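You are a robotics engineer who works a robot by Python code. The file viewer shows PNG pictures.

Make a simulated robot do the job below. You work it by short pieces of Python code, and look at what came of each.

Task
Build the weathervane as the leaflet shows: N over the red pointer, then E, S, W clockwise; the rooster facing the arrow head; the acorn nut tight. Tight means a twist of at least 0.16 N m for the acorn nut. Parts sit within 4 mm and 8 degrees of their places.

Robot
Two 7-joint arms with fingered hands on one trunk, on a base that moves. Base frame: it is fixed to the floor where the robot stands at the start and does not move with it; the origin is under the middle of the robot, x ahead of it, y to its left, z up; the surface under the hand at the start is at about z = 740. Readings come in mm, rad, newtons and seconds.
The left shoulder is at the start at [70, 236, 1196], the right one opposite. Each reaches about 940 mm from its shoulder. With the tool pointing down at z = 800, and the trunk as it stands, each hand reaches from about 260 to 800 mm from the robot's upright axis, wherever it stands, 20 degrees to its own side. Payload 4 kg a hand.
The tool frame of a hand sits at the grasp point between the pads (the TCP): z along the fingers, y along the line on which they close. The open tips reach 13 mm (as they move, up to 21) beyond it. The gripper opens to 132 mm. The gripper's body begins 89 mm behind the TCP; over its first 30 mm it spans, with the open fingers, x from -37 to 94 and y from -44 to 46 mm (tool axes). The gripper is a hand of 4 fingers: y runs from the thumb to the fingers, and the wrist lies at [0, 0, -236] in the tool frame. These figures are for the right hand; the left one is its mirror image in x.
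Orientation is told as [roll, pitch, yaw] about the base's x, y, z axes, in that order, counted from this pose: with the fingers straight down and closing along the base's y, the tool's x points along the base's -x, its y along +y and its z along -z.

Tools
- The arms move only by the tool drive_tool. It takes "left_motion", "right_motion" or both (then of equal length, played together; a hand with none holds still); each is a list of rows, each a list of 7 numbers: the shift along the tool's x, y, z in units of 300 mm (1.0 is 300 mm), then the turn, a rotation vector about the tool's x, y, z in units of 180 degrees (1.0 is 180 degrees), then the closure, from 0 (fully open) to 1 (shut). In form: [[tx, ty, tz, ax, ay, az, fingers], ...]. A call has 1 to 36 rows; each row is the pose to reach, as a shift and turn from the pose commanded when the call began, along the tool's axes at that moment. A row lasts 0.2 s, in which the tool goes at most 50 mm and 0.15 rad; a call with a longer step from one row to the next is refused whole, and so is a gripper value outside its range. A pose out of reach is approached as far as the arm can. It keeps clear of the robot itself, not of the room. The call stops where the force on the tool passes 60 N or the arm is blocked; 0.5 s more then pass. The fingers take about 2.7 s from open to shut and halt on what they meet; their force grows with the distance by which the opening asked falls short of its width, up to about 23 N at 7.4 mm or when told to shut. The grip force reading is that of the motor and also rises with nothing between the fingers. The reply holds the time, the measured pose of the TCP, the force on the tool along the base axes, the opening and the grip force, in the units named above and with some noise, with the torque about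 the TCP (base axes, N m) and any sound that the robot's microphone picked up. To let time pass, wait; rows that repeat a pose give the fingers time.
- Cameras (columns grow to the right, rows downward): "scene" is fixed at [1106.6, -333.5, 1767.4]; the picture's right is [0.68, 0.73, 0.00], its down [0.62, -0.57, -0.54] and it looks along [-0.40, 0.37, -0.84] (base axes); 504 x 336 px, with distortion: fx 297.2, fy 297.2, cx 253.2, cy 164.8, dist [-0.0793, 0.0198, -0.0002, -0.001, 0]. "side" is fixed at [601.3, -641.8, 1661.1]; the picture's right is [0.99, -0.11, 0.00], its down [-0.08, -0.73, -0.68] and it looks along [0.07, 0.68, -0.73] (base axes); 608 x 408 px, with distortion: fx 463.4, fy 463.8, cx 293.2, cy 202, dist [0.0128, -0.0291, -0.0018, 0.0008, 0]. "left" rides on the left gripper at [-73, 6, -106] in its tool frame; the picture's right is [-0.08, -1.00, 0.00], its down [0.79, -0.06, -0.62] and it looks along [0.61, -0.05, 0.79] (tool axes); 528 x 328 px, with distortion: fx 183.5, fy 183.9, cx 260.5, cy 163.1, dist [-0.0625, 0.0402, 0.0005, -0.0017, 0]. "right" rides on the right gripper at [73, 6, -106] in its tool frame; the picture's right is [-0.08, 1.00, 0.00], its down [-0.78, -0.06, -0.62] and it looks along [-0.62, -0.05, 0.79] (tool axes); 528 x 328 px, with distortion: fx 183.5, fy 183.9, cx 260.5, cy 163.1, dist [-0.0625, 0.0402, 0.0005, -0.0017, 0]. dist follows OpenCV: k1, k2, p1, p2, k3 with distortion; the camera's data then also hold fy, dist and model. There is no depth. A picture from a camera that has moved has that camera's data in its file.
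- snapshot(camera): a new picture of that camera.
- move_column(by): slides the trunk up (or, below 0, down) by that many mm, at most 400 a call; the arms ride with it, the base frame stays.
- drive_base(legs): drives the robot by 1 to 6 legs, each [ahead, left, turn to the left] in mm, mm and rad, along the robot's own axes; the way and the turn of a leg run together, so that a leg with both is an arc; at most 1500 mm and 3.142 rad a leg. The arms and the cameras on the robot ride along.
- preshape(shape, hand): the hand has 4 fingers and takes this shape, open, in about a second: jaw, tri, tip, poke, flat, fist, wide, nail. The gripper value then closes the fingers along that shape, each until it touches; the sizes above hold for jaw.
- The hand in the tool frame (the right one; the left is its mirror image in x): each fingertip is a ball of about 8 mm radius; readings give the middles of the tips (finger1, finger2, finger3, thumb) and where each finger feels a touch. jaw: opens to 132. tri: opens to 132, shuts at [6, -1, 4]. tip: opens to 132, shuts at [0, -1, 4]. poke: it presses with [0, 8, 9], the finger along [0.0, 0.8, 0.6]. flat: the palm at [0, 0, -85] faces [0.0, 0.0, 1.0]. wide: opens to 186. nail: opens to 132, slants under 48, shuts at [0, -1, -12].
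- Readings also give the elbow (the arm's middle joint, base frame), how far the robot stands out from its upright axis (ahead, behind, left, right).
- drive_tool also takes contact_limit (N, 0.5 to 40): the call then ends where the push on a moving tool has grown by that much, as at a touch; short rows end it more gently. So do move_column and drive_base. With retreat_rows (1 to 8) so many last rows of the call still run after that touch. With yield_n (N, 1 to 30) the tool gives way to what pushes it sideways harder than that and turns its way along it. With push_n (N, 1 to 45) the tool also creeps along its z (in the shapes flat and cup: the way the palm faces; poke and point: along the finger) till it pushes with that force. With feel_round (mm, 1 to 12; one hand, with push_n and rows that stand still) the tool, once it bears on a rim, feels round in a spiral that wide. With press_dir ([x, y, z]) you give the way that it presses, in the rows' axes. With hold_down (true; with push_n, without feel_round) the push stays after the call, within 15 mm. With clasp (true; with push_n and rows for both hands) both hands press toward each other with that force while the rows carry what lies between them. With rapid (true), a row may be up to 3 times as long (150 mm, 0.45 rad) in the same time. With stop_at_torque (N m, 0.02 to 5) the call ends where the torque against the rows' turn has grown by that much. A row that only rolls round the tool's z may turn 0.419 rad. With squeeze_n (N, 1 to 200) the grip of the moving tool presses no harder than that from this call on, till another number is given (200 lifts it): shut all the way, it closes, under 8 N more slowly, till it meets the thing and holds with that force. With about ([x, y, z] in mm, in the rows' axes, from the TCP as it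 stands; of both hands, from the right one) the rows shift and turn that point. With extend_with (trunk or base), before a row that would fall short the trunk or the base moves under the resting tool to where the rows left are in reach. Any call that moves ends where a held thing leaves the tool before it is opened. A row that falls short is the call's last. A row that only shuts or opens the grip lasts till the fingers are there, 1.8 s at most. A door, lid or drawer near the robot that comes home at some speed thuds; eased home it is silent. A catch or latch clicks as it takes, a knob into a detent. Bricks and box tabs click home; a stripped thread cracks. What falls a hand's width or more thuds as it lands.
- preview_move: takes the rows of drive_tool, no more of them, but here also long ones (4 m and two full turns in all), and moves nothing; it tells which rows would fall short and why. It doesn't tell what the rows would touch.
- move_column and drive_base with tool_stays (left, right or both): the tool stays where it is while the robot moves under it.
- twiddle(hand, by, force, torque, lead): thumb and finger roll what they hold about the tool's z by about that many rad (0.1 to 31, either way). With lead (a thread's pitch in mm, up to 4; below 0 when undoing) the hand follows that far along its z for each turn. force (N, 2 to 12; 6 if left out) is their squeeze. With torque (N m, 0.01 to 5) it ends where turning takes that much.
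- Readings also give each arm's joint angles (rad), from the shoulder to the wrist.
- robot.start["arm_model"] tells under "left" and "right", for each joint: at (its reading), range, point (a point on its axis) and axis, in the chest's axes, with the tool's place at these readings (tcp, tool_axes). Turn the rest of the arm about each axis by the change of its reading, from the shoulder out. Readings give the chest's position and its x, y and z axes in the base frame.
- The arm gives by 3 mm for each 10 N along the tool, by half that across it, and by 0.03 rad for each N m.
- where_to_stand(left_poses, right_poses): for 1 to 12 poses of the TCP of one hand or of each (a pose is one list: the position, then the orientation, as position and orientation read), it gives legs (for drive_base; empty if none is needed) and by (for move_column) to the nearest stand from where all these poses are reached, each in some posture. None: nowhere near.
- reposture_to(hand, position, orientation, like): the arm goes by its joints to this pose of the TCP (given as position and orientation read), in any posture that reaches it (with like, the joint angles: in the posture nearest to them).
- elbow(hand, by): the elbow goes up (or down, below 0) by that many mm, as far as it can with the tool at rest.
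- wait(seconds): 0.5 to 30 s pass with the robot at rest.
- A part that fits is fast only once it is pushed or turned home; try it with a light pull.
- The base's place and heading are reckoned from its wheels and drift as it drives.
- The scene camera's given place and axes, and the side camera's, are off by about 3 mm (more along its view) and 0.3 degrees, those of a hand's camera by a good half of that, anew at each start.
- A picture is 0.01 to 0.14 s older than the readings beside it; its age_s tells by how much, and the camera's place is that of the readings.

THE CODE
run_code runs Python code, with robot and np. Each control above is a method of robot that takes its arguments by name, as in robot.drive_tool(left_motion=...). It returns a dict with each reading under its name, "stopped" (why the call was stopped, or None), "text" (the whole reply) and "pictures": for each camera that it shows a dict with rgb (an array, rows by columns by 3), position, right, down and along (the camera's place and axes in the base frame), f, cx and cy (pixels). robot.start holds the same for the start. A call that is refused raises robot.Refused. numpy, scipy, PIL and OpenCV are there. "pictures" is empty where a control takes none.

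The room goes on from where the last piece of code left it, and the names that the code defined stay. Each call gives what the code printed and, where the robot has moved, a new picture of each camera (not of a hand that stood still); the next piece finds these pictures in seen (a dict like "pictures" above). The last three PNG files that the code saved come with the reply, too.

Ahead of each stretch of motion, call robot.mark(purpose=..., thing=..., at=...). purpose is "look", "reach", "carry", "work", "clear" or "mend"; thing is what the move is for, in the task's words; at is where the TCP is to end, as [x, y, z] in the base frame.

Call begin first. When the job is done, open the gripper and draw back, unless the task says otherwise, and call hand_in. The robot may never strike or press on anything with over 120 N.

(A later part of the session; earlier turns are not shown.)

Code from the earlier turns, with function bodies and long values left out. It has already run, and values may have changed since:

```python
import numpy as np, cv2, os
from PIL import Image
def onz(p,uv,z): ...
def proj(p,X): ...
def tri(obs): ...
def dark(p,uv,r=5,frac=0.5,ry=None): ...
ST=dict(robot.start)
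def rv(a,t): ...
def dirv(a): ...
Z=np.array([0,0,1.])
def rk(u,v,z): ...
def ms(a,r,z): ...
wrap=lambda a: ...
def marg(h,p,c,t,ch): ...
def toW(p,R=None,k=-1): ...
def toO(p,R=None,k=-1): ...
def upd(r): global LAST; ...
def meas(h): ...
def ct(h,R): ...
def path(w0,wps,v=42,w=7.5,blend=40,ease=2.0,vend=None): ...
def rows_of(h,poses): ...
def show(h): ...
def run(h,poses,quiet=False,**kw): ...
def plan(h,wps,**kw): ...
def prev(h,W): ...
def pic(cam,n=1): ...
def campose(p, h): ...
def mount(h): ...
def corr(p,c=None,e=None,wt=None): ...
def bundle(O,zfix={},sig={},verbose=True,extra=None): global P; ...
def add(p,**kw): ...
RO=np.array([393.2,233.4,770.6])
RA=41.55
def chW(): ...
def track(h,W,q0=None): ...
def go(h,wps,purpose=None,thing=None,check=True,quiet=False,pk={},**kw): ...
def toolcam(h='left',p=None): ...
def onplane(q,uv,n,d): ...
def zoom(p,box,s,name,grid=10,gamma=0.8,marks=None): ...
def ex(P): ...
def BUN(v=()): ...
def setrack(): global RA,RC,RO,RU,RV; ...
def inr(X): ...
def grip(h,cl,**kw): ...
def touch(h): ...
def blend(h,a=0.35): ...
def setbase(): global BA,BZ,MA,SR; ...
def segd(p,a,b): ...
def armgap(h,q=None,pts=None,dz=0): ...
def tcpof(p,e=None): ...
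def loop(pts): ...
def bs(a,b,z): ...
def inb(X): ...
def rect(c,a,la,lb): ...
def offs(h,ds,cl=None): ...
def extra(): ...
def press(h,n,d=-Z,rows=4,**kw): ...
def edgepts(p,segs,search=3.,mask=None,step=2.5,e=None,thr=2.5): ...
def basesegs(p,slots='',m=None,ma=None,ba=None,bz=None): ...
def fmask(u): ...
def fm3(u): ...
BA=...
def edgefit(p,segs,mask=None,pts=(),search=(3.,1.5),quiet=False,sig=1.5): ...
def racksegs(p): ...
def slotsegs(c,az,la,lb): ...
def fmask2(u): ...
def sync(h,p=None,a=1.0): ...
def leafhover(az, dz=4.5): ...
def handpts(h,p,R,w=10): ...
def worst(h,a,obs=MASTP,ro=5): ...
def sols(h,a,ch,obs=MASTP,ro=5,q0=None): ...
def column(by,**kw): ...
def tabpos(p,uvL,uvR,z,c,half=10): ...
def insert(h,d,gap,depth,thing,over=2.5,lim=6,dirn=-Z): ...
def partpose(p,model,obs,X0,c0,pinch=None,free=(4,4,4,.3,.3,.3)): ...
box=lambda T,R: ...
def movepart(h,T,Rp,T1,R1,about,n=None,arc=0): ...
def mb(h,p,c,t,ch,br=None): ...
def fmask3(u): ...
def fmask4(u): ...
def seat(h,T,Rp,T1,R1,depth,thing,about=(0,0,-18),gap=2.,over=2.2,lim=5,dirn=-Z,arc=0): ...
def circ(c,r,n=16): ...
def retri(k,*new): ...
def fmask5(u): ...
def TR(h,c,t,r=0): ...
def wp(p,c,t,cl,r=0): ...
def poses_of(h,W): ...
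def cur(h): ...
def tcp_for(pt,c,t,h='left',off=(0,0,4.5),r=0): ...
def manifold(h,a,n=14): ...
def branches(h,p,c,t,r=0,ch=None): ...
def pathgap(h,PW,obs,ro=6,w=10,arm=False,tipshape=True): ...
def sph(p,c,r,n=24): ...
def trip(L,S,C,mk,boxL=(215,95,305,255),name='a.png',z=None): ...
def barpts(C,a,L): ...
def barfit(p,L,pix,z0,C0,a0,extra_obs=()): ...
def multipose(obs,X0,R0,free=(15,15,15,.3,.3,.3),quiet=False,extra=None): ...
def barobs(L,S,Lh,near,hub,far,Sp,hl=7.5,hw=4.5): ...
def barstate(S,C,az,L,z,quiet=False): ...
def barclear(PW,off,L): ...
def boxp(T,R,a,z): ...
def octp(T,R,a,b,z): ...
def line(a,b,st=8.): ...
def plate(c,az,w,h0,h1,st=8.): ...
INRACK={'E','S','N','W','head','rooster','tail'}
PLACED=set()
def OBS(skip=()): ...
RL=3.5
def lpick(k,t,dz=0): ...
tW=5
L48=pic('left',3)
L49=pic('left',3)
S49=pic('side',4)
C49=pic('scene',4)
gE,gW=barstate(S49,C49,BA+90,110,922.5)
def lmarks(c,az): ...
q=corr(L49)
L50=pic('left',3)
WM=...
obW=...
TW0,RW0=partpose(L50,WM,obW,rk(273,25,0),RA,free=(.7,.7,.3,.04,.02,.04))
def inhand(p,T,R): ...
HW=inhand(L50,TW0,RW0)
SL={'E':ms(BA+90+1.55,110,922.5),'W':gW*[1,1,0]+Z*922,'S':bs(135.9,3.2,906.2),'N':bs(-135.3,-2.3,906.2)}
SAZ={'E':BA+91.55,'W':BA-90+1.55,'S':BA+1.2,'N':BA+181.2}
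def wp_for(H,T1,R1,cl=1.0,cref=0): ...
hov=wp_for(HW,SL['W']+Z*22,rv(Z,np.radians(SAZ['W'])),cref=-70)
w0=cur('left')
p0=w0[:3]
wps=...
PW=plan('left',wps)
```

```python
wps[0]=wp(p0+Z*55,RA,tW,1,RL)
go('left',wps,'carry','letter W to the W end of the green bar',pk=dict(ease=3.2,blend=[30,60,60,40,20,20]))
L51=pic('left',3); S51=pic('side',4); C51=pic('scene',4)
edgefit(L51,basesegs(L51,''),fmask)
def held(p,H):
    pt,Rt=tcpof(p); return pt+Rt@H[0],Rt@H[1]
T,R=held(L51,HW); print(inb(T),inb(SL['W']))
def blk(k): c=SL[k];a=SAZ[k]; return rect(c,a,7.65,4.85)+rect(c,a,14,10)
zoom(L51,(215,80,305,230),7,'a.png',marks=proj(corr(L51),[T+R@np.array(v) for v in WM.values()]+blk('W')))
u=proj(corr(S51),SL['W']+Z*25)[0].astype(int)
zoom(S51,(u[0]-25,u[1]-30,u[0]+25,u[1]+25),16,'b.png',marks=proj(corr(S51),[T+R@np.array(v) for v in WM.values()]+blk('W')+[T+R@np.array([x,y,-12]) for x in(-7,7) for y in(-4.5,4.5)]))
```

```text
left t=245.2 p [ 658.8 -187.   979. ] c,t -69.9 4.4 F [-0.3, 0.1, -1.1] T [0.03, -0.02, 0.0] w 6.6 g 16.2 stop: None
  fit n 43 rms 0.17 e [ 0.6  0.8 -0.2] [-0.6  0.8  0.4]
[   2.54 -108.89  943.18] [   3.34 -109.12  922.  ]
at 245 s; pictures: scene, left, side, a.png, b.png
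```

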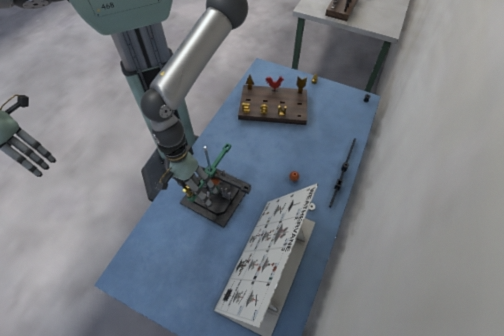

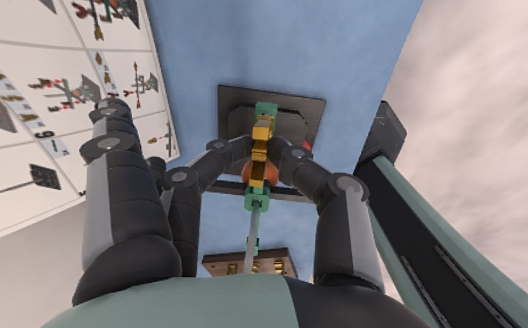

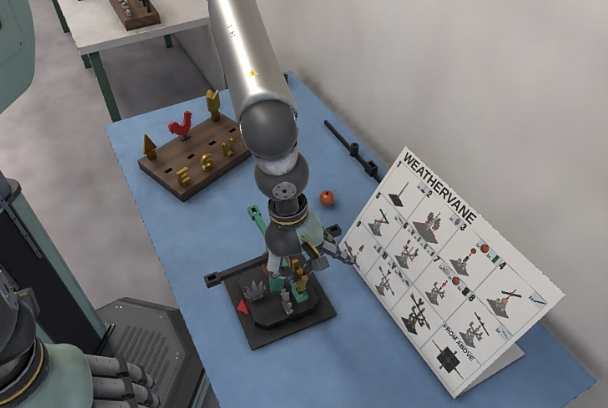

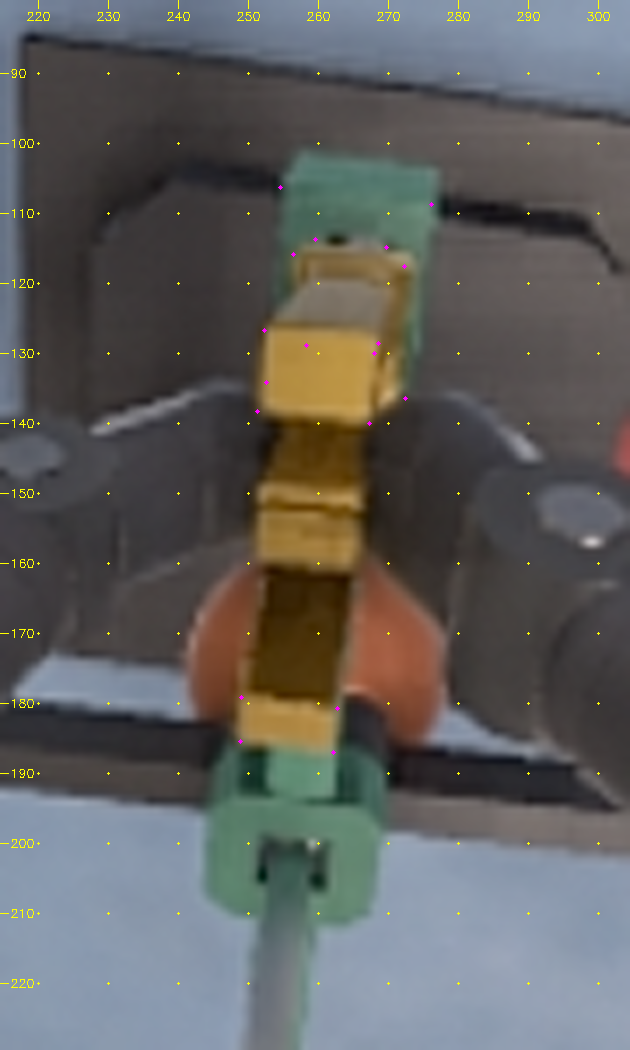

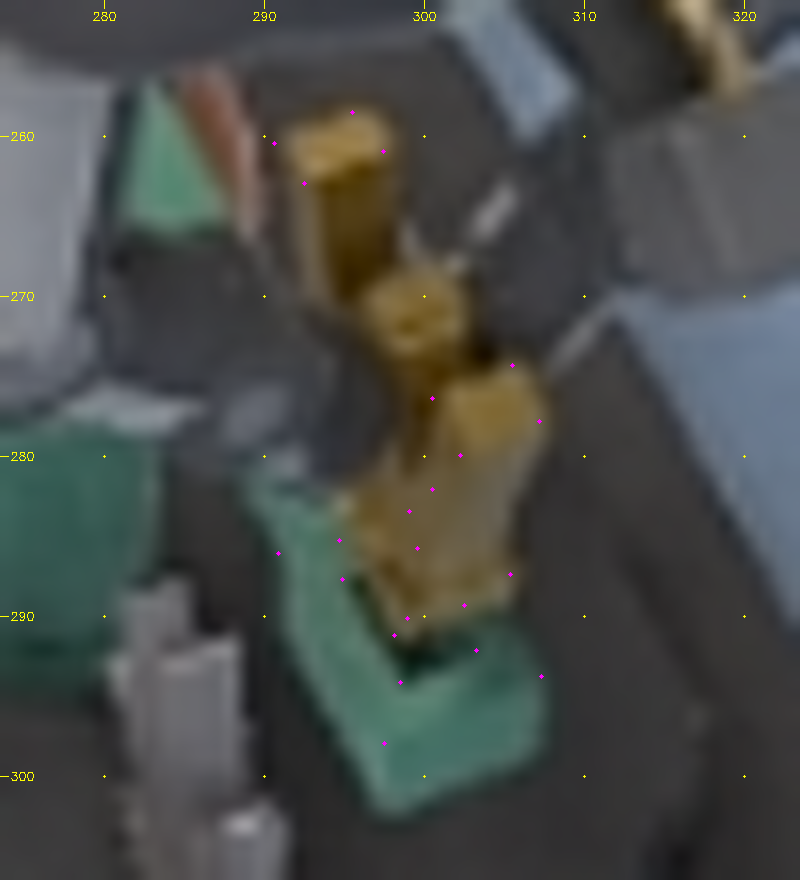

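```python
a=zoom(L51,(248,97,282,143),16,None,gamma=.7); b=zoom(L50,(248,97,282,143),16,None,gamma=.7)
Image.fromarray(np.hstack([a,b])).save('a.png')
```

```text
at 245 s; pictures: a.png
```

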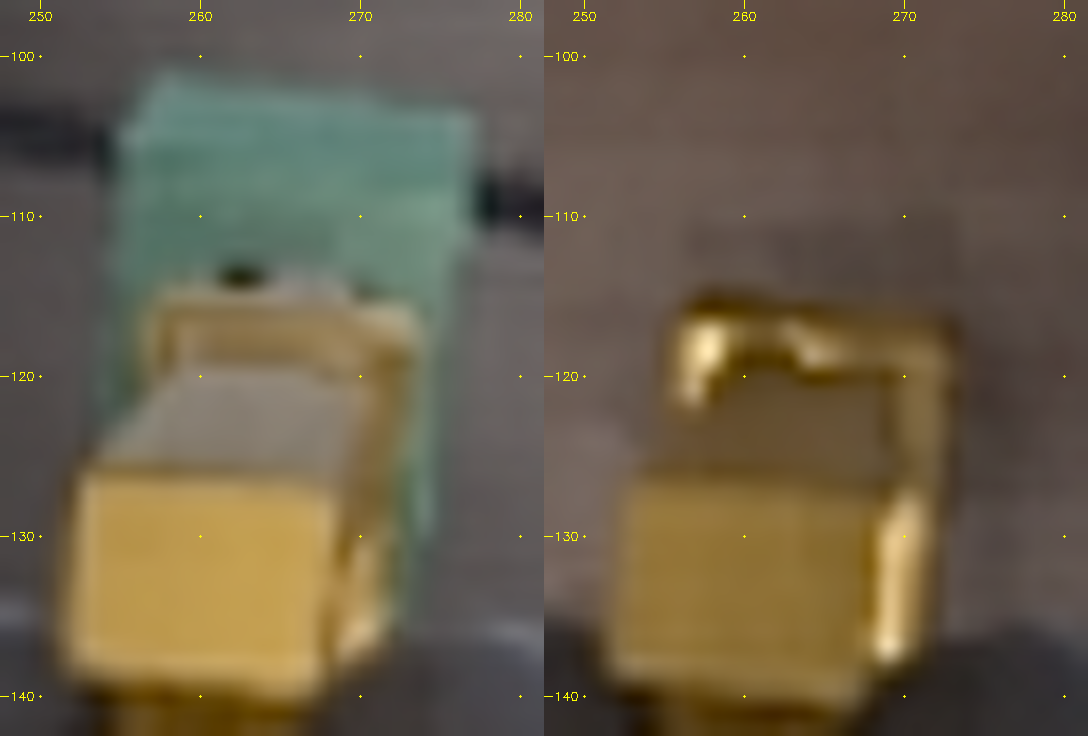

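```python
def Rz(a): return rv(Z,np.radians(a))
Tb,Rb=multipose([(L51,(14,10,0),(254.9,105.3),.4),(L51,(14,-10,0),(277.0,107.8),.4),(L51,(14,10,-16),(257.4,101.0),.6),(L51,(14,-10,-16),(277.3,103.5),.6),(L51,(7.65,2.2,0),(262.5,113.3),.5)],SL['W'],Rz(SAZ['W']),free=(1,1,.3,.01,.01,.01)); print(inb(Tb))
ob={k:(np.array(v)+([.5,-.4] if k[0]=='b' else [0,-.3] if k[0]=='n' else [.1,-.2])) for k,v in obW.items()}
T,R=held(L51,HW); T2,R2=partpose(L51,WM,ob,T,SAZ['W'],free=(.7,.7,.4,.04,.02,.04)); print(inb(T2),inb(T2+R2@[0,0,-12]))
SL['W']=Tb
left=seat('left',T2,R2,Tb,Rz(SAZ['W']),14,'letter W into its slot',about=(0,0,-12),gap=3,over=2.5,lim=6)
```

```text
resid [[0.2, 0.2], [-0.2, 0.2], [-0.5, -0.1], [-0.4, -0.3], [0.4, -0.2]]
  T-X0 (part axes) [ 0.85 -0.48 -0.  ] rot deg [-0.22  0.07 -0.1 ] sd [0.2 0.2 0.3] [0.5 0.6 0.5]
[   2.88 -109.98  922.  ]
  resid [[-0.3, 0.1], [0.2, 1.1], [0.2, -0.2], [-0.1, -0.8], [-0.1, -0.3], [0.2, 0.3], [-0.1, -0.2], [0.5, -0.6], [0.5, 0.1], [-0.9, 0.5]] sd [0.2 0.2 0.3] [0.3 0.3 0.2]
  rot deg (part axes) [-0.8 -0.2  0.5] pinch in part [ 0.8  0.9 31.1]
[   2.17 -109.61  943.85] [   2.02 -109.66  931.85]
left t=247.7 p [ 659.8 -187.8  955.8] c,t -70.4 4.4 F [-0.6, -0.6, 0.4] T [-0.01, -0.01, -0.03] w 6.6 g 16.1 stop: None
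    ['left_mean force: [0.08, -0.81, 0.74]']
  left to go -2.1
at 248 s; pictures: scene, left, side
```

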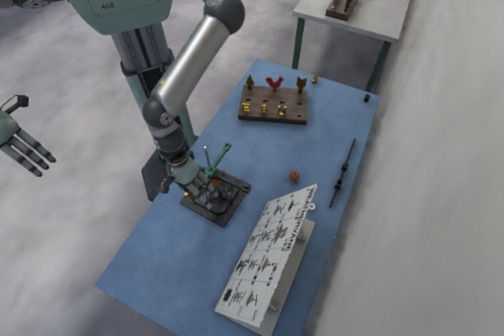

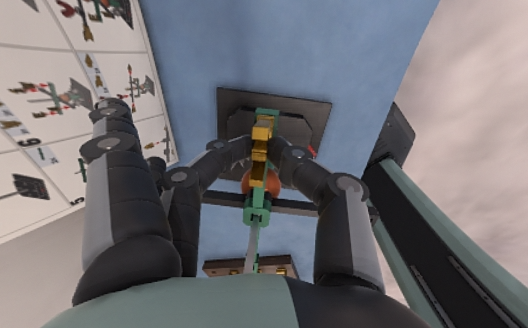

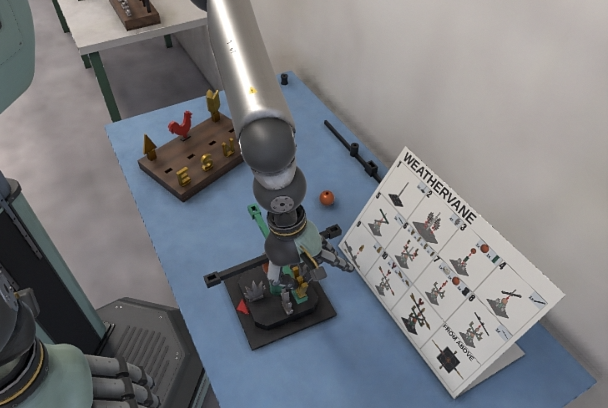

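```python
L52=pic('left',3); S52=pic('side',4); C52=pic('scene',4)
edgefit(L52,basesegs(L52,''),fmask)
T,R=held(L52,inhand(L51,T2,R2)); print(inb(T))
a=zoom(L52,(243,97,287,143),14,None,gamma=.7,marks=proj(corr(L52),[T+R@np.array(v) for v in WM.values()]+blk('W')))
u=proj(corr(S52),SL['W']+Z*15)[0].astype(int)
b=zoom(S52,(u[0]-20,u[1]-25,u[0]+20,u[1]+21),14,None,marks=proj(corr(S52),blk('W')+rect(SL['W']-Z*16,SAZ['W'],14,10)))
Image.fromarray(np.hstack([a,b])).save('a.png')
print(inb(onz(corr(S52),dark(S52,proj(corr(S52),SL['E'])[0],4,ry=3),922.5)))
u=proj(corr(C52),SL['W']+Z*15)[0].astype(int)
zoom(C52,(u[0]-20,u[1]-20,u[0]+20,u[1]+20),16,'b.png',marks=proj(corr(C52),blk('W')))
```

```text
fit n 42 rms 0.15 e [ 0.2  0.6 -0. ] [-0.4  0.3  0.3]
[   3.58 -109.79  921.39]
[ -1.06 115.79 922.5 ]
at 248 s; pictures: a.png, b.png
```

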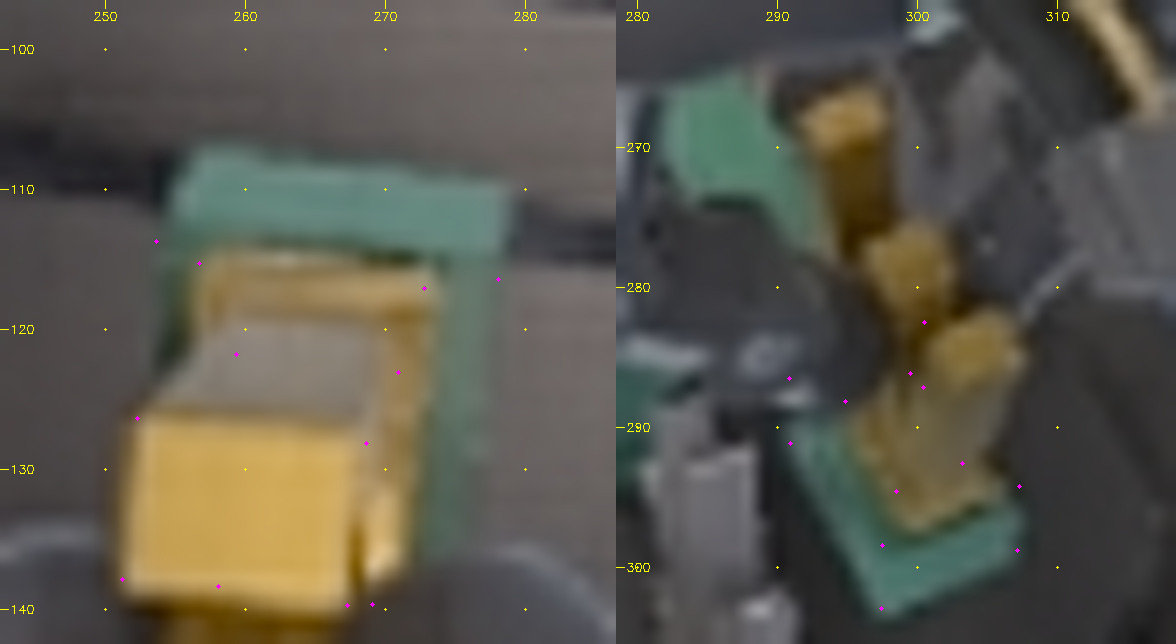

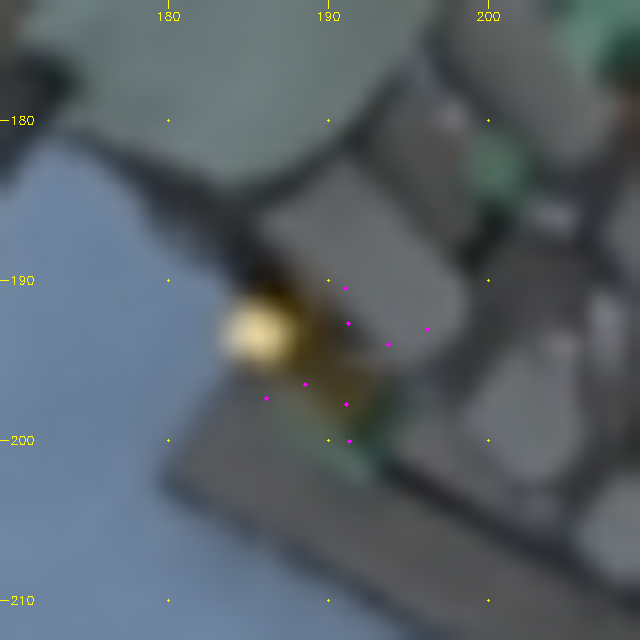

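```python
robot.mark(purpose='work',thing='press letter W home',at=[float(a) for a in meas('left')[0]-Z*4])
r=run('left',offs('left',[-Z*2,-Z*4,-Z*5.5,-Z*6.5,-Z*6.5]),contact_limit=4); extra()
L53=pic('left',3); S53=pic('side',4)
edgefit(L53,basesegs(L53,''),fmask)
T,R=held(L53,inhand(L51,T2,R2)); print(inb(T))
a=zoom(L53,(243,97,287,143),14,None,gamma=.7,marks=proj(corr(L53),[T+R@np.array(v) for v in WM.values()]+rect(T,SAZ['W'],14,10)))
u=proj(corr(S53),SL['W']+Z*15)[0].astype(int)
b=zoom(S53,(u[0]-20,u[1]-25,u[0]+20,u[1]+21),14,None,marks=proj(corr(S53),blk('W')+rect(SL['W']-Z*16,SAZ['W'],14,10)))
Image.fromarray(np.hstack([a,b])).save('a.png')
print(inb(onz(corr(S53),dark(S53,proj(corr(S53),SL['E'])[0],4,ry=3),922.5)))
```

```text
left t=249.1 p [ 659.4 -188.2  952.8] c,t -70.4 4.4 F [-0.6, -1.5, 2.1] T [-0.03, 0.03, 0.0] w 7.0 g 15.9 stop: stopped in row 4 (left hand): the force on the tool changed by as much as was asked; the commanded pose now lies on the row's line, as far along as the tool got
    ["stopped in row 4 (left hand): the force on the tool changed by as much as was asked; the commanded pose now lies on the row's line, as far along as the tool got"]
  fit n 40 rms 0.14 e [ 0.5 -0.2 -0.6] [0.6 0.6 0.2]
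[   2.96 -110.97  918.32]
[  1.93 117.99 922.5 ]
at 249 s; pictures: scene, side, a.png
```

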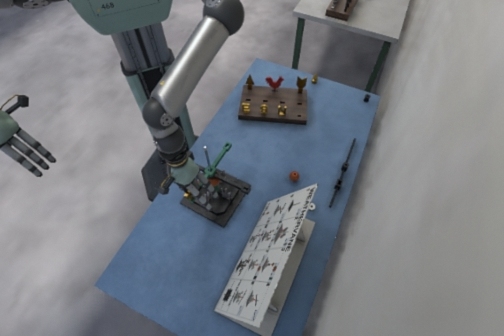

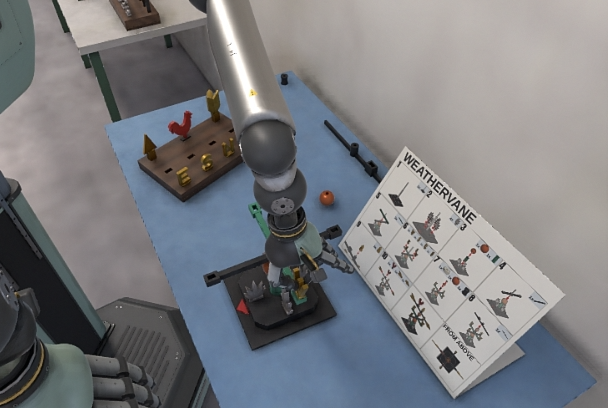

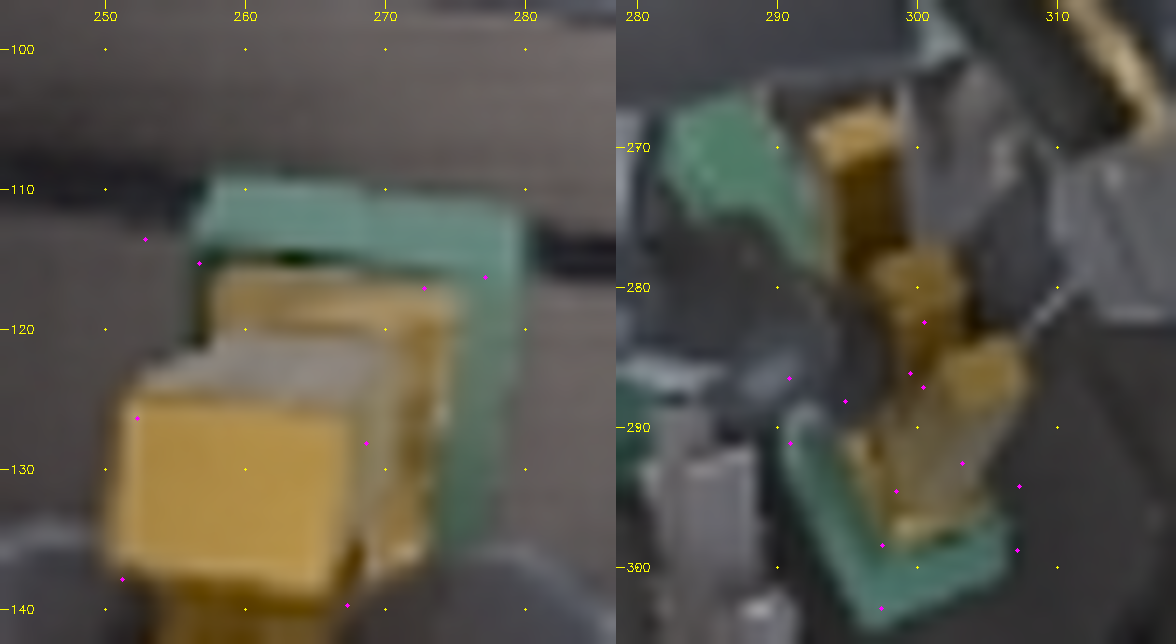

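```python
robot.mark(purpose='clear',thing='letter W',at=[float(a) for a in meas('left')[0]])
grip('left',0.74); sync('left'); PLACED.add('W')
w0=cur('left'); tE=10
wps=[wp(w0[:3]+Z*60,w0[3],w0[4],.72,RL),wp((600,-185,1090),-50,6,.72,RL),wp((470,30,1060),0,8,.72,RL),wp(lpick('E',tE,95)+np.array([8,-25,0]),RA,tE,0.72,RL),wp(lpick('E',tE,46),RA,tE,0.72,RL)]
pk=dict(ease=2.5,blend=[35,60,80,40,20])
PW=plan('left',wps,**pk); print(pathgap('left',PW,OBS())); prev('left',PW)
```

```text
left t=250.8 p [ 659.9 -186.4  951.7] c,t -70.4 4.2 F [-0.7, 0.8, -0.1] T [0.01, 0.0, -0.01] w 35.1 g 0.0 stop: None
{'left_fingertips': [[-22.9, 99.7, -9.2], [-0.1, 24.7, 5.3], [22.9, 102.9, -12.1], [-0.6, -26.8, 4.2]]} {}
  sync [ 0.5  1.8 -1.1] [ 0.8 -2.2  5.5]
[6, 10, 42, 52, 33, 18, 22, 35, 60, 96, 131, 147, 147, 145, 151, 129, 104, 75, 45, 28, 23]
21 rows: every row is in reach
left fingertips at the last pose, as now bent (base frame): [[354.0, 361.0, 868.0], [387.0, 292.0, 845.0], [317.0, 333.0, 863.0], [421.0, 253.0, 843.0]]
at 251 s; pictures: scene, left, side
```

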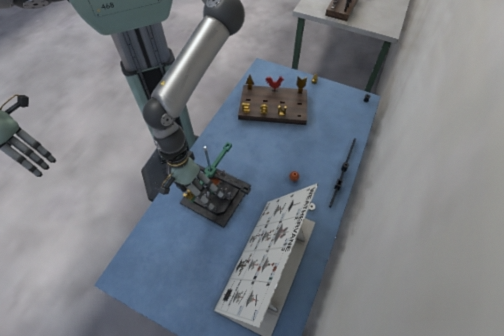

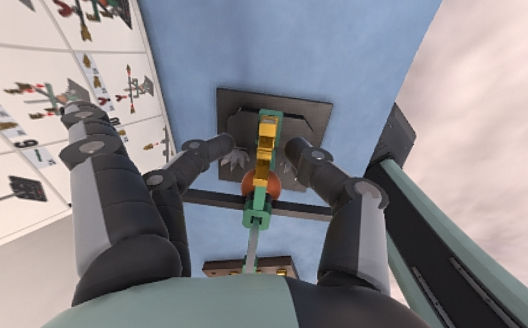

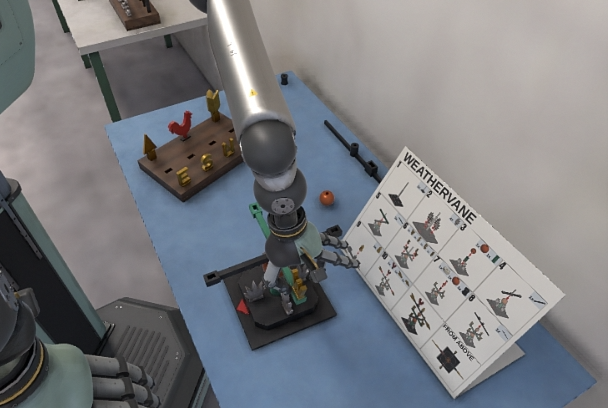

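```python
wps=[wp(w0[:3]+Z*65,w0[3],w0[4],.72,RL),wp((605,-195,1100),-55,6,.72,RL),wp((465,0,1085),-5,8,.72,RL),wp(lpick('E',tE,95)+np.array([8,-25,0]),RA,tE,0.72,RL),wp(lpick('E',tE,46),RA,tE,0.72,RL)]
PW=plan('left',wps,**pk); g=pathgap('left',PW,OBS()); print(g); assert min(g[2:-2])>=25
go('left',wps,'reach','letter E',pk=pk)
L54=pic('left',3); S54=pic('side',4); C54=pic('scene',4)
edgefit(L54,racksegs(L54),fmask)
zoom(L54,(215,70,315,200),7,'b.png',marks=proj(corr(L54),lmarks(rk(33.5,25,0),RA)+[rk(33.5,25,26.5)]))
u=proj(corr(S54),ms(0,0,930))[0].astype(int)
zoom(S54,(u[0]-45,u[1]-55,u[0]+50,u[1]+65),8,'a.png',marks=proj(corr(S54),blk('W')+blk('E')))
```

```text
[5, 9, 43, 62, 49, 33, 37, 39, 63, 91, 124, 153, 162, 155, 152, 156, 129, 104, 74, 44, 28, 23]
NOT RUN: left hand would fall short: row 16, 17 (row 16: joint 4, 5 at its end (1 is at the shoulder); short by 42.0 mm and 0.105 rad; another posture of the arm reaches the last pose; with extend_with the robot looks for a place from which the rows are in reach)
left fingertips at the last pose, as now bent (base frame): [[354.0, 361.0, 868.0], [387.0, 292.0, 845.0], [317.0, 333.0, 863.0], [421.0, 253.0, 843.0]]
Traceback (most recent call last):
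  File "code115", line 4, in <module>
    go('left',wps,'reach','letter E',pk=pk)
    ~~^^^^^^^^^^^^^^^^^^^^^^^^^^^^^^^^^^^^^
  File "code19", line 19, in go
    if not t.startswith('every row is in reach'): print('NOT RUN:',t); raise RuntimeError('reach')
                                                                       ^^^^^^^^^^^^^^^^^^^^^^^^^^^
RuntimeError: reach
at 251 s; pictures: scene, side
```

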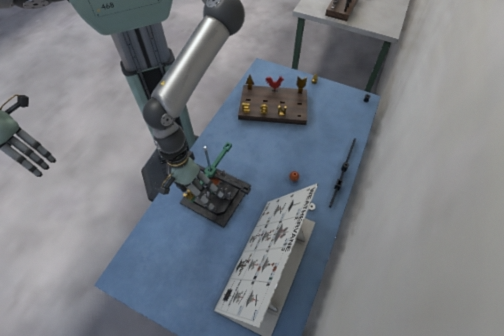

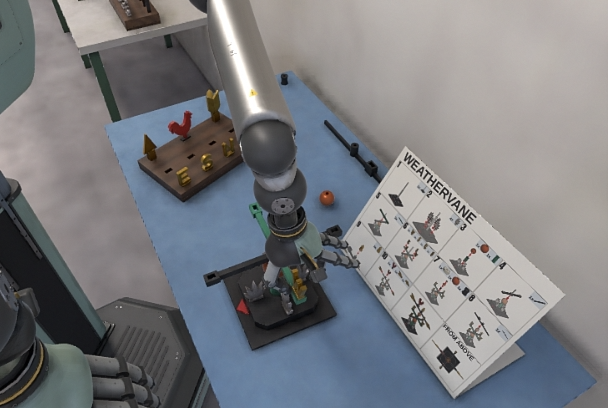

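```python
wps=[wp(w0[:3]+Z*65,w0[3],w0[4],.72,RL),wp((605,-195,1100),-55,5,.72,RL),wp((505,-30,1085),-10,0,.72,RL),wp((465,150,940),25,2,.72,RL),wp(lpick('E',tE,80)+np.array([8,-20,0]),RA,tE,0.72,RL),wp(lpick('E',tE,46),RA,tE,0.72,RL)]
pk=dict(ease=2.5,blend=[35,60,70,70,30,20])
PW=plan('left',wps,**pk); g=pathgap('left',PW,OBS()); print(g); assert min(g[2:-2])>=22
go('left',wps,'reach','letter E',pk=pk)
L54=pic('left',3); S54=pic('side',4); C54=pic('scene',4)
edgefit(L54,racksegs(L54),fmask)
zoom(L54,(215,70,315,200),7,'b.png',marks=proj(corr(L54),lmarks(rk(33.5,25,0),RA)+[rk(33.5,25,26.5)]))
u=proj(corr(S54),ms(0,0,930))[0].astype(int)
zoom(S54,(u[0]-45,u[1]-55,u[0]+50,u[1]+65),8,'a.png',marks=proj(corr(S54),blk('W')+blk('E')))
print(ST['left_joint angles'],ST['chest position'])
```

```text
[5, 10, 43, 62, 50, 34, 34, 34, 48, 70, 99, 119, 123, 114, 109, 115, 112, 85, 67, 42, 27, 23]
left t=256.3 p [401.6 273.4 848.5] c,t 41.3 9.7 F [-0.3, 0.0, -0.2] T [0.0, 0.05, 0.03] w 36.8 g 0.0 stop: None
  fit n 31 rms 0.16 e [-0.6 -0.6  1.8] [-0.2  0.1 -0. ]
[1.084, 1.157, -2.173, 2.264, -0.913, -0.899, -1.133] [97.7, 22.9, 1401.1]
at 256 s; pictures: scene, left, side, b.png, a.png
```

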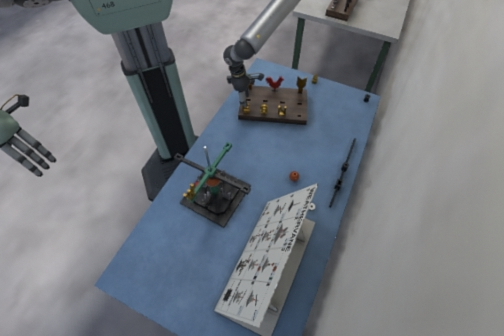

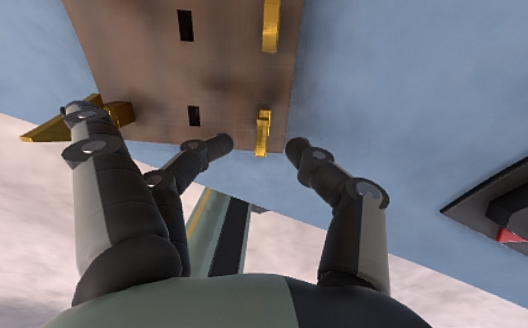

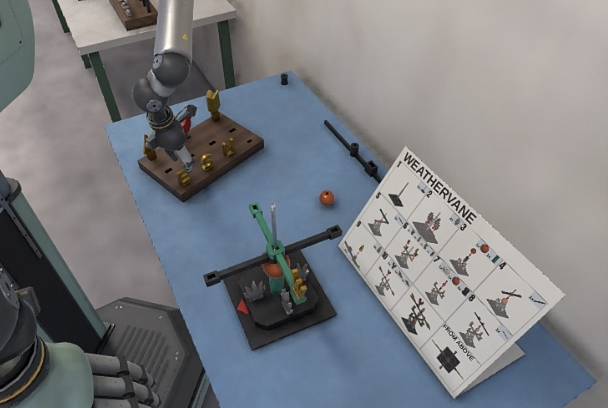

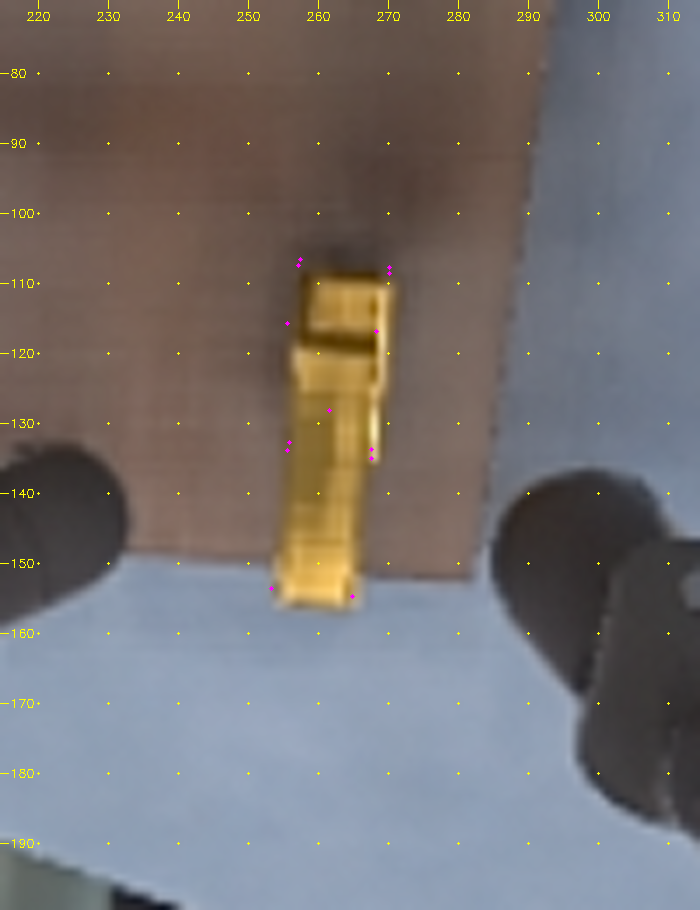

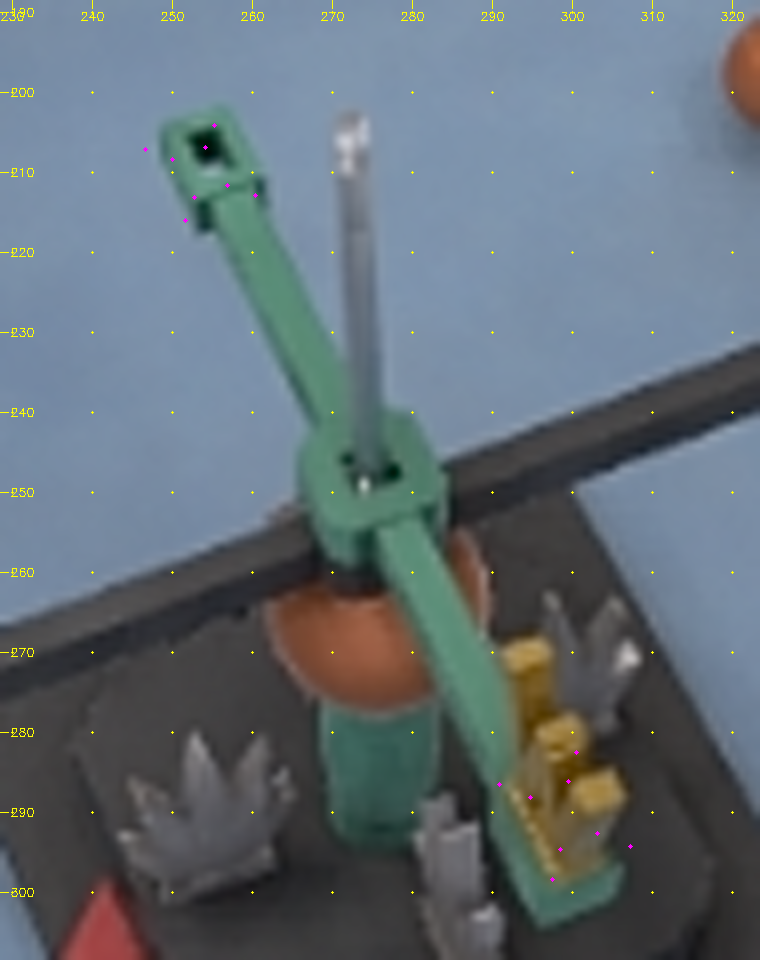

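```python
q=corr(L54)
for uv,h in(((256.3,119.0),48),((268.3,120),48),((265.6,156.6),48),((254.2,155.6),48),((257.7,108.0),3),((271,109),3)): print(inr(onz(q,uv,RO[2]+h)))
sync('left',L54)
go('left',[wp(lpick('E',tE)+rk(-1,0,0)-RO,RA,tE,0.76,RL)],'reach','letter E',contact_limit=6)
robot.mark(purpose='reach',thing='letter E: pinch',at=[float(a) for a in meas('left')[0]])
grip('left',1.0,squeeze_n=16)
L55=pic('left',3); edgefit(L55,racksegs(L55),fmask)
zoom(L55,(235,100,290,200),10,'a.png',marks=proj(corr(L55),lmarks(rk(33,24.7,0),RA)+[rk(33,25,26.5)]))
```

```text
[47.5 29.3 48. ]
[47.5 19.8 48. ]
[15.2 19.1 48. ]
[15.2 29.1 48. ]
[46.8 31.   3. ]
[46.9 17.5  3. ]
  sync [ 0.8 -1.1 -0.8] [-0.3  7.1 -2. ]
left t=258.5 p [399.  273.5 804.1] c,t 41.3 10.4 F [-0.2, 0.3, 0.3] T [0.01, -0.02, -0.02] w 31.4 g 0.2 stop: None
left t=260.4 p [399.  273.8 803.6] c,t 41.2 10.3 F [0.3, -0.7, -0.5] T [0.01, 0.0, -0.01] w 7.5 g 16.1 stop: None
{'left_fingertips': [[-23.4, 92.3, -2.7], [0.5, 9.6, 3.6], [23.2, 91.4, -2.8], [-0.4, -12.5, 3.0]], 'left_touch': [None, [0.3, 5.3, 3.5], None, [0.2, -5.3, 3.6]]} {}
  fit n 33 rms 0.53 e [-0.3  1.   0.4] [-2.9 -0.1 -0.4]
at 260 s; pictures: scene, left, side, a.png
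```

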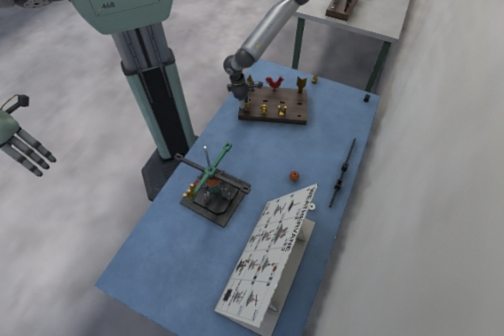

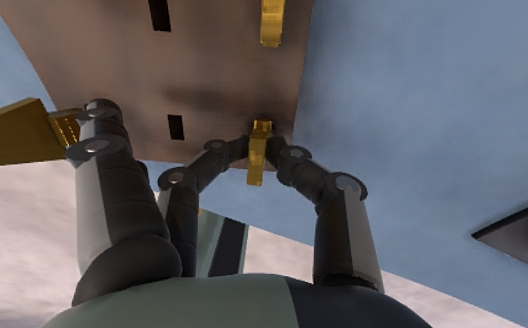

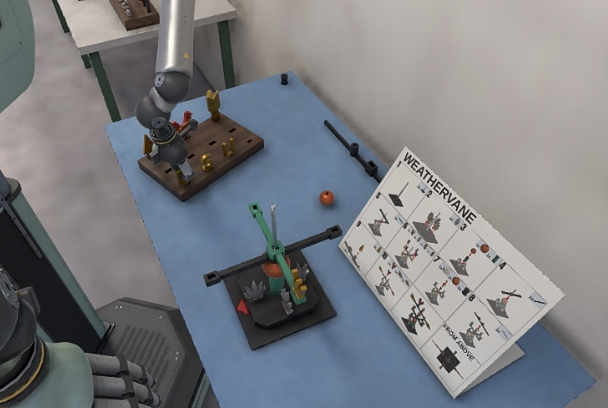

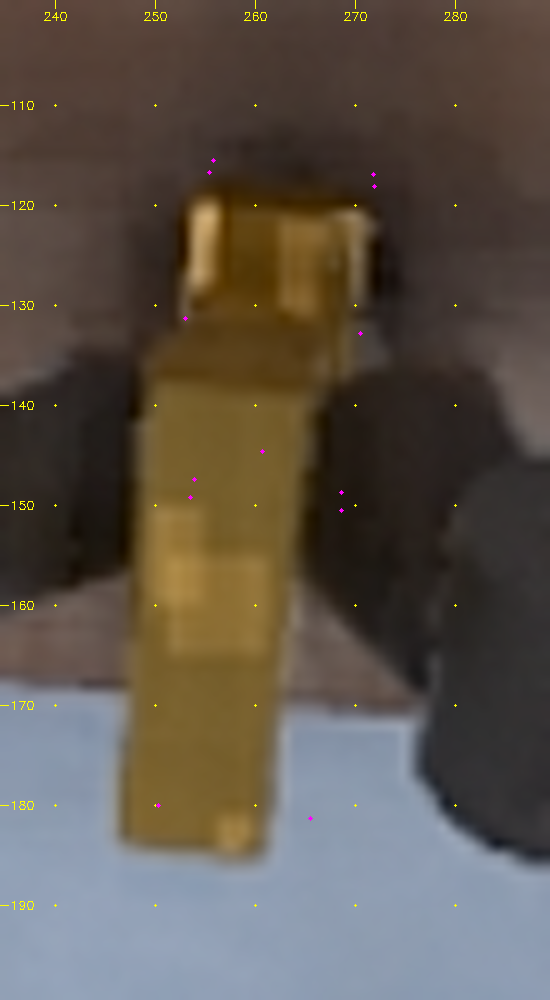

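```python
EM={'n1':(14.7,4.8,48),'n2':(14.7,-4.8,48),'f2':(-17.6,-4.8,48),'f1':(-17.6,4.8,48),'b1':(14,6.7,3),'b2':(14,-6.7,3)}
obE={'n1':(249.3,137.3),'n2':(266.2,138.7),'f2':(261.2,185.6),'f1':(246.3,184.0),'b1':(253.3,118.6),'b2':(271.6,120.2)}
TE0,RE0=partpose(L55,EM,obE,rk(32.8,24.5,0.3),RA,free=(1,1,.5,.05,.03,.04)); print(inr(TE0))
HE=inhand(L55,TE0,RE0); print(HE[0].round(1))
def slotpos(S,C,X):
    us=dark(S,dark(S,proj(corr(S),X)[0],5,ry=4),5,ry=4); uc=dark(C,proj(corr(C),X)[0],3)
    Y,e=tri([(corr(S),us),(corr(C),uc)]); print('  slot',inb(Y),np.round(e,1).tolist()); return Y
Y=slotpos(S54,C54,SL['E']+Z*5); Y0=slotpos(S49,C49,SL['E'])
u=proj(corr(C54),Y)[0].astype(int); zoom(C54,(u[0]-15,u[1]-15,u[0]+15,u[1]+15),16,'a.png',marks=proj(corr(C54),[Y]))
```

```text
resid [[0.1, -0.1], [-0.2, 0.3], [-0.1, -0.1], [0.3, -0.2], [0.8, -0.1], [-0.7, 0.0]] sd [0.2 0.2 0.4] [0.3 0.3 0.4]
  rot deg (part axes) [-1.5 -0.  -0.7] pinch in part [ 0.  -0.2 26.4]
[31.4 25.7  1. ]
[ 4.6 -2.1 29.9]
  slot [4.9000e-01 1.1120e+02 9.3009e+02] [[-0.0, -0.0], [-0.0, 0.0]]
  slot [ -2.78 110.83 923.26] [[0.0, 0.1], [0.0, -0.0]]
at 260 s; pictures: a.png
```

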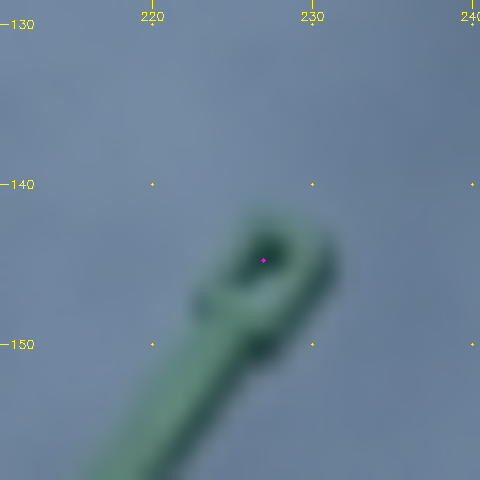

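```python
SL['E']=bs(0.3,109.5,929.3); SAZ['E']=BA+90-0.15
RE1=Rz(SAZ['E']-180)@rv([0,1,0],np.radians(2.0))
hov=wp_for(HE,SL['E']+RE1@[0,0,22],RE1,cref=-70); print(np.round(hov,1))
w0=cur('left'); INRACK.discard('E')
wps=[wp(w0[:3]+Z*55,RA,tE,1,RL),wp((490,190,950),5,8,1,RL),wp((565,90,1015),-50,hov[4],1,hov[6]),wp(np.array(hov[:3])+Z*22+dirv(BA+90)*8,hov[3],hov[4],1,hov[6]),hov]
pk=dict(ease=3.2,blend=[30,60,40,20,20])
PW=plan('left',wps,**pk); g=pathgap('left',PW,OBS()); print(g); prev('left',PW)
hl=wp_for(HE,bs(0.3,110,922),Rz(SAZ['E']-180),cref=-70); print(pathgap('left',[hl],OBS()))
```

```text
[587.6  19.1 981.6 -71.7   8.    1.    5. ]
[31, 31, 39, 66, 77, 95, 112, 130, 137, 128, 118, 109, 102, 97, 92, 83, 74, 65, 47, 41]
20 rows: every row is in reach
left fingertips at the last pose, as now bent (base frame): [[680.0, 23.0, 998.0], [597.0, 19.0, 981.0], [666.0, 66.0, 992.0], [576.0, 12.0, 980.0]]
[19]
at 260 s; pictures: scene, side
```

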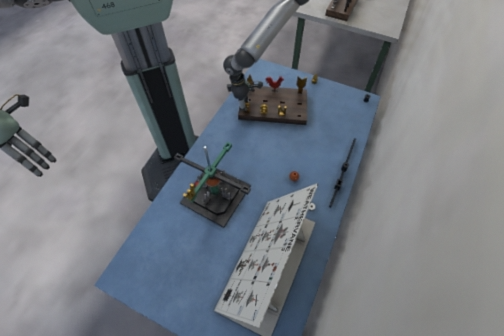

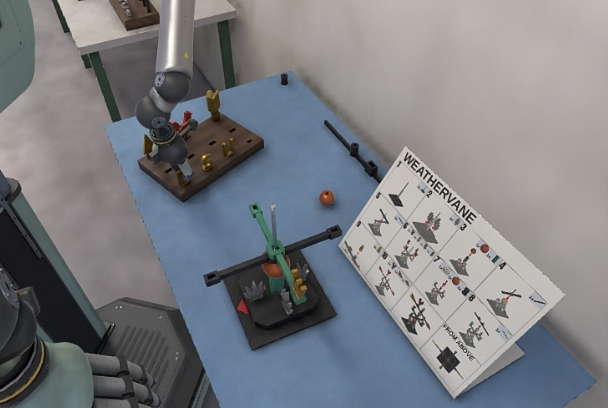

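```python
go('left',wps,'carry','letter E to the E end of the green bar',pk=pk)
L56=pic('left',3); S56=pic('side',4); C56=pic('scene',4)
edgefit(L56,basesegs(L56,''),fmask)
T,R=held(L56,HE); print(inb(T),inb(SL['E']))
zoom(L56,(235,85,295,200),9,'a.png',marks=proj(corr(L56),[T+R@np.array(v) for v in EM.values()]+blk('E')))
u=proj(corr(S56),SL['E']+Z*25)[0].astype(int)
zoom(S56,(u[0]-25,u[1]-30,u[0]+25,u[1]+25),16,'b.png',marks=proj(corr(S56),[T+R@np.array(v) for v in EM.values()]+blk('E')+[T+R@np.array([x,y,-12]) for x in(-7,7) for y in(-4.5,4.5)]))
```

```text
left t=265.4 p [586.6  18.7 983.5] c,t -71.7 8.0 F [-0.2, 0.7, 0.5] T [-0.02, 0.01, 0.02] w 7.5 g 15.8 stop: None
  fit n 47 rms 0.15 e [ 0.2  0.6 -0.3] [-0.3  0.   0.7]
[ -1.92 109.29 953.02] [3.000e-01 1.095e+02 9.293e+02]
at 265 s; pictures: scene, left, side, a.png, b.png
```

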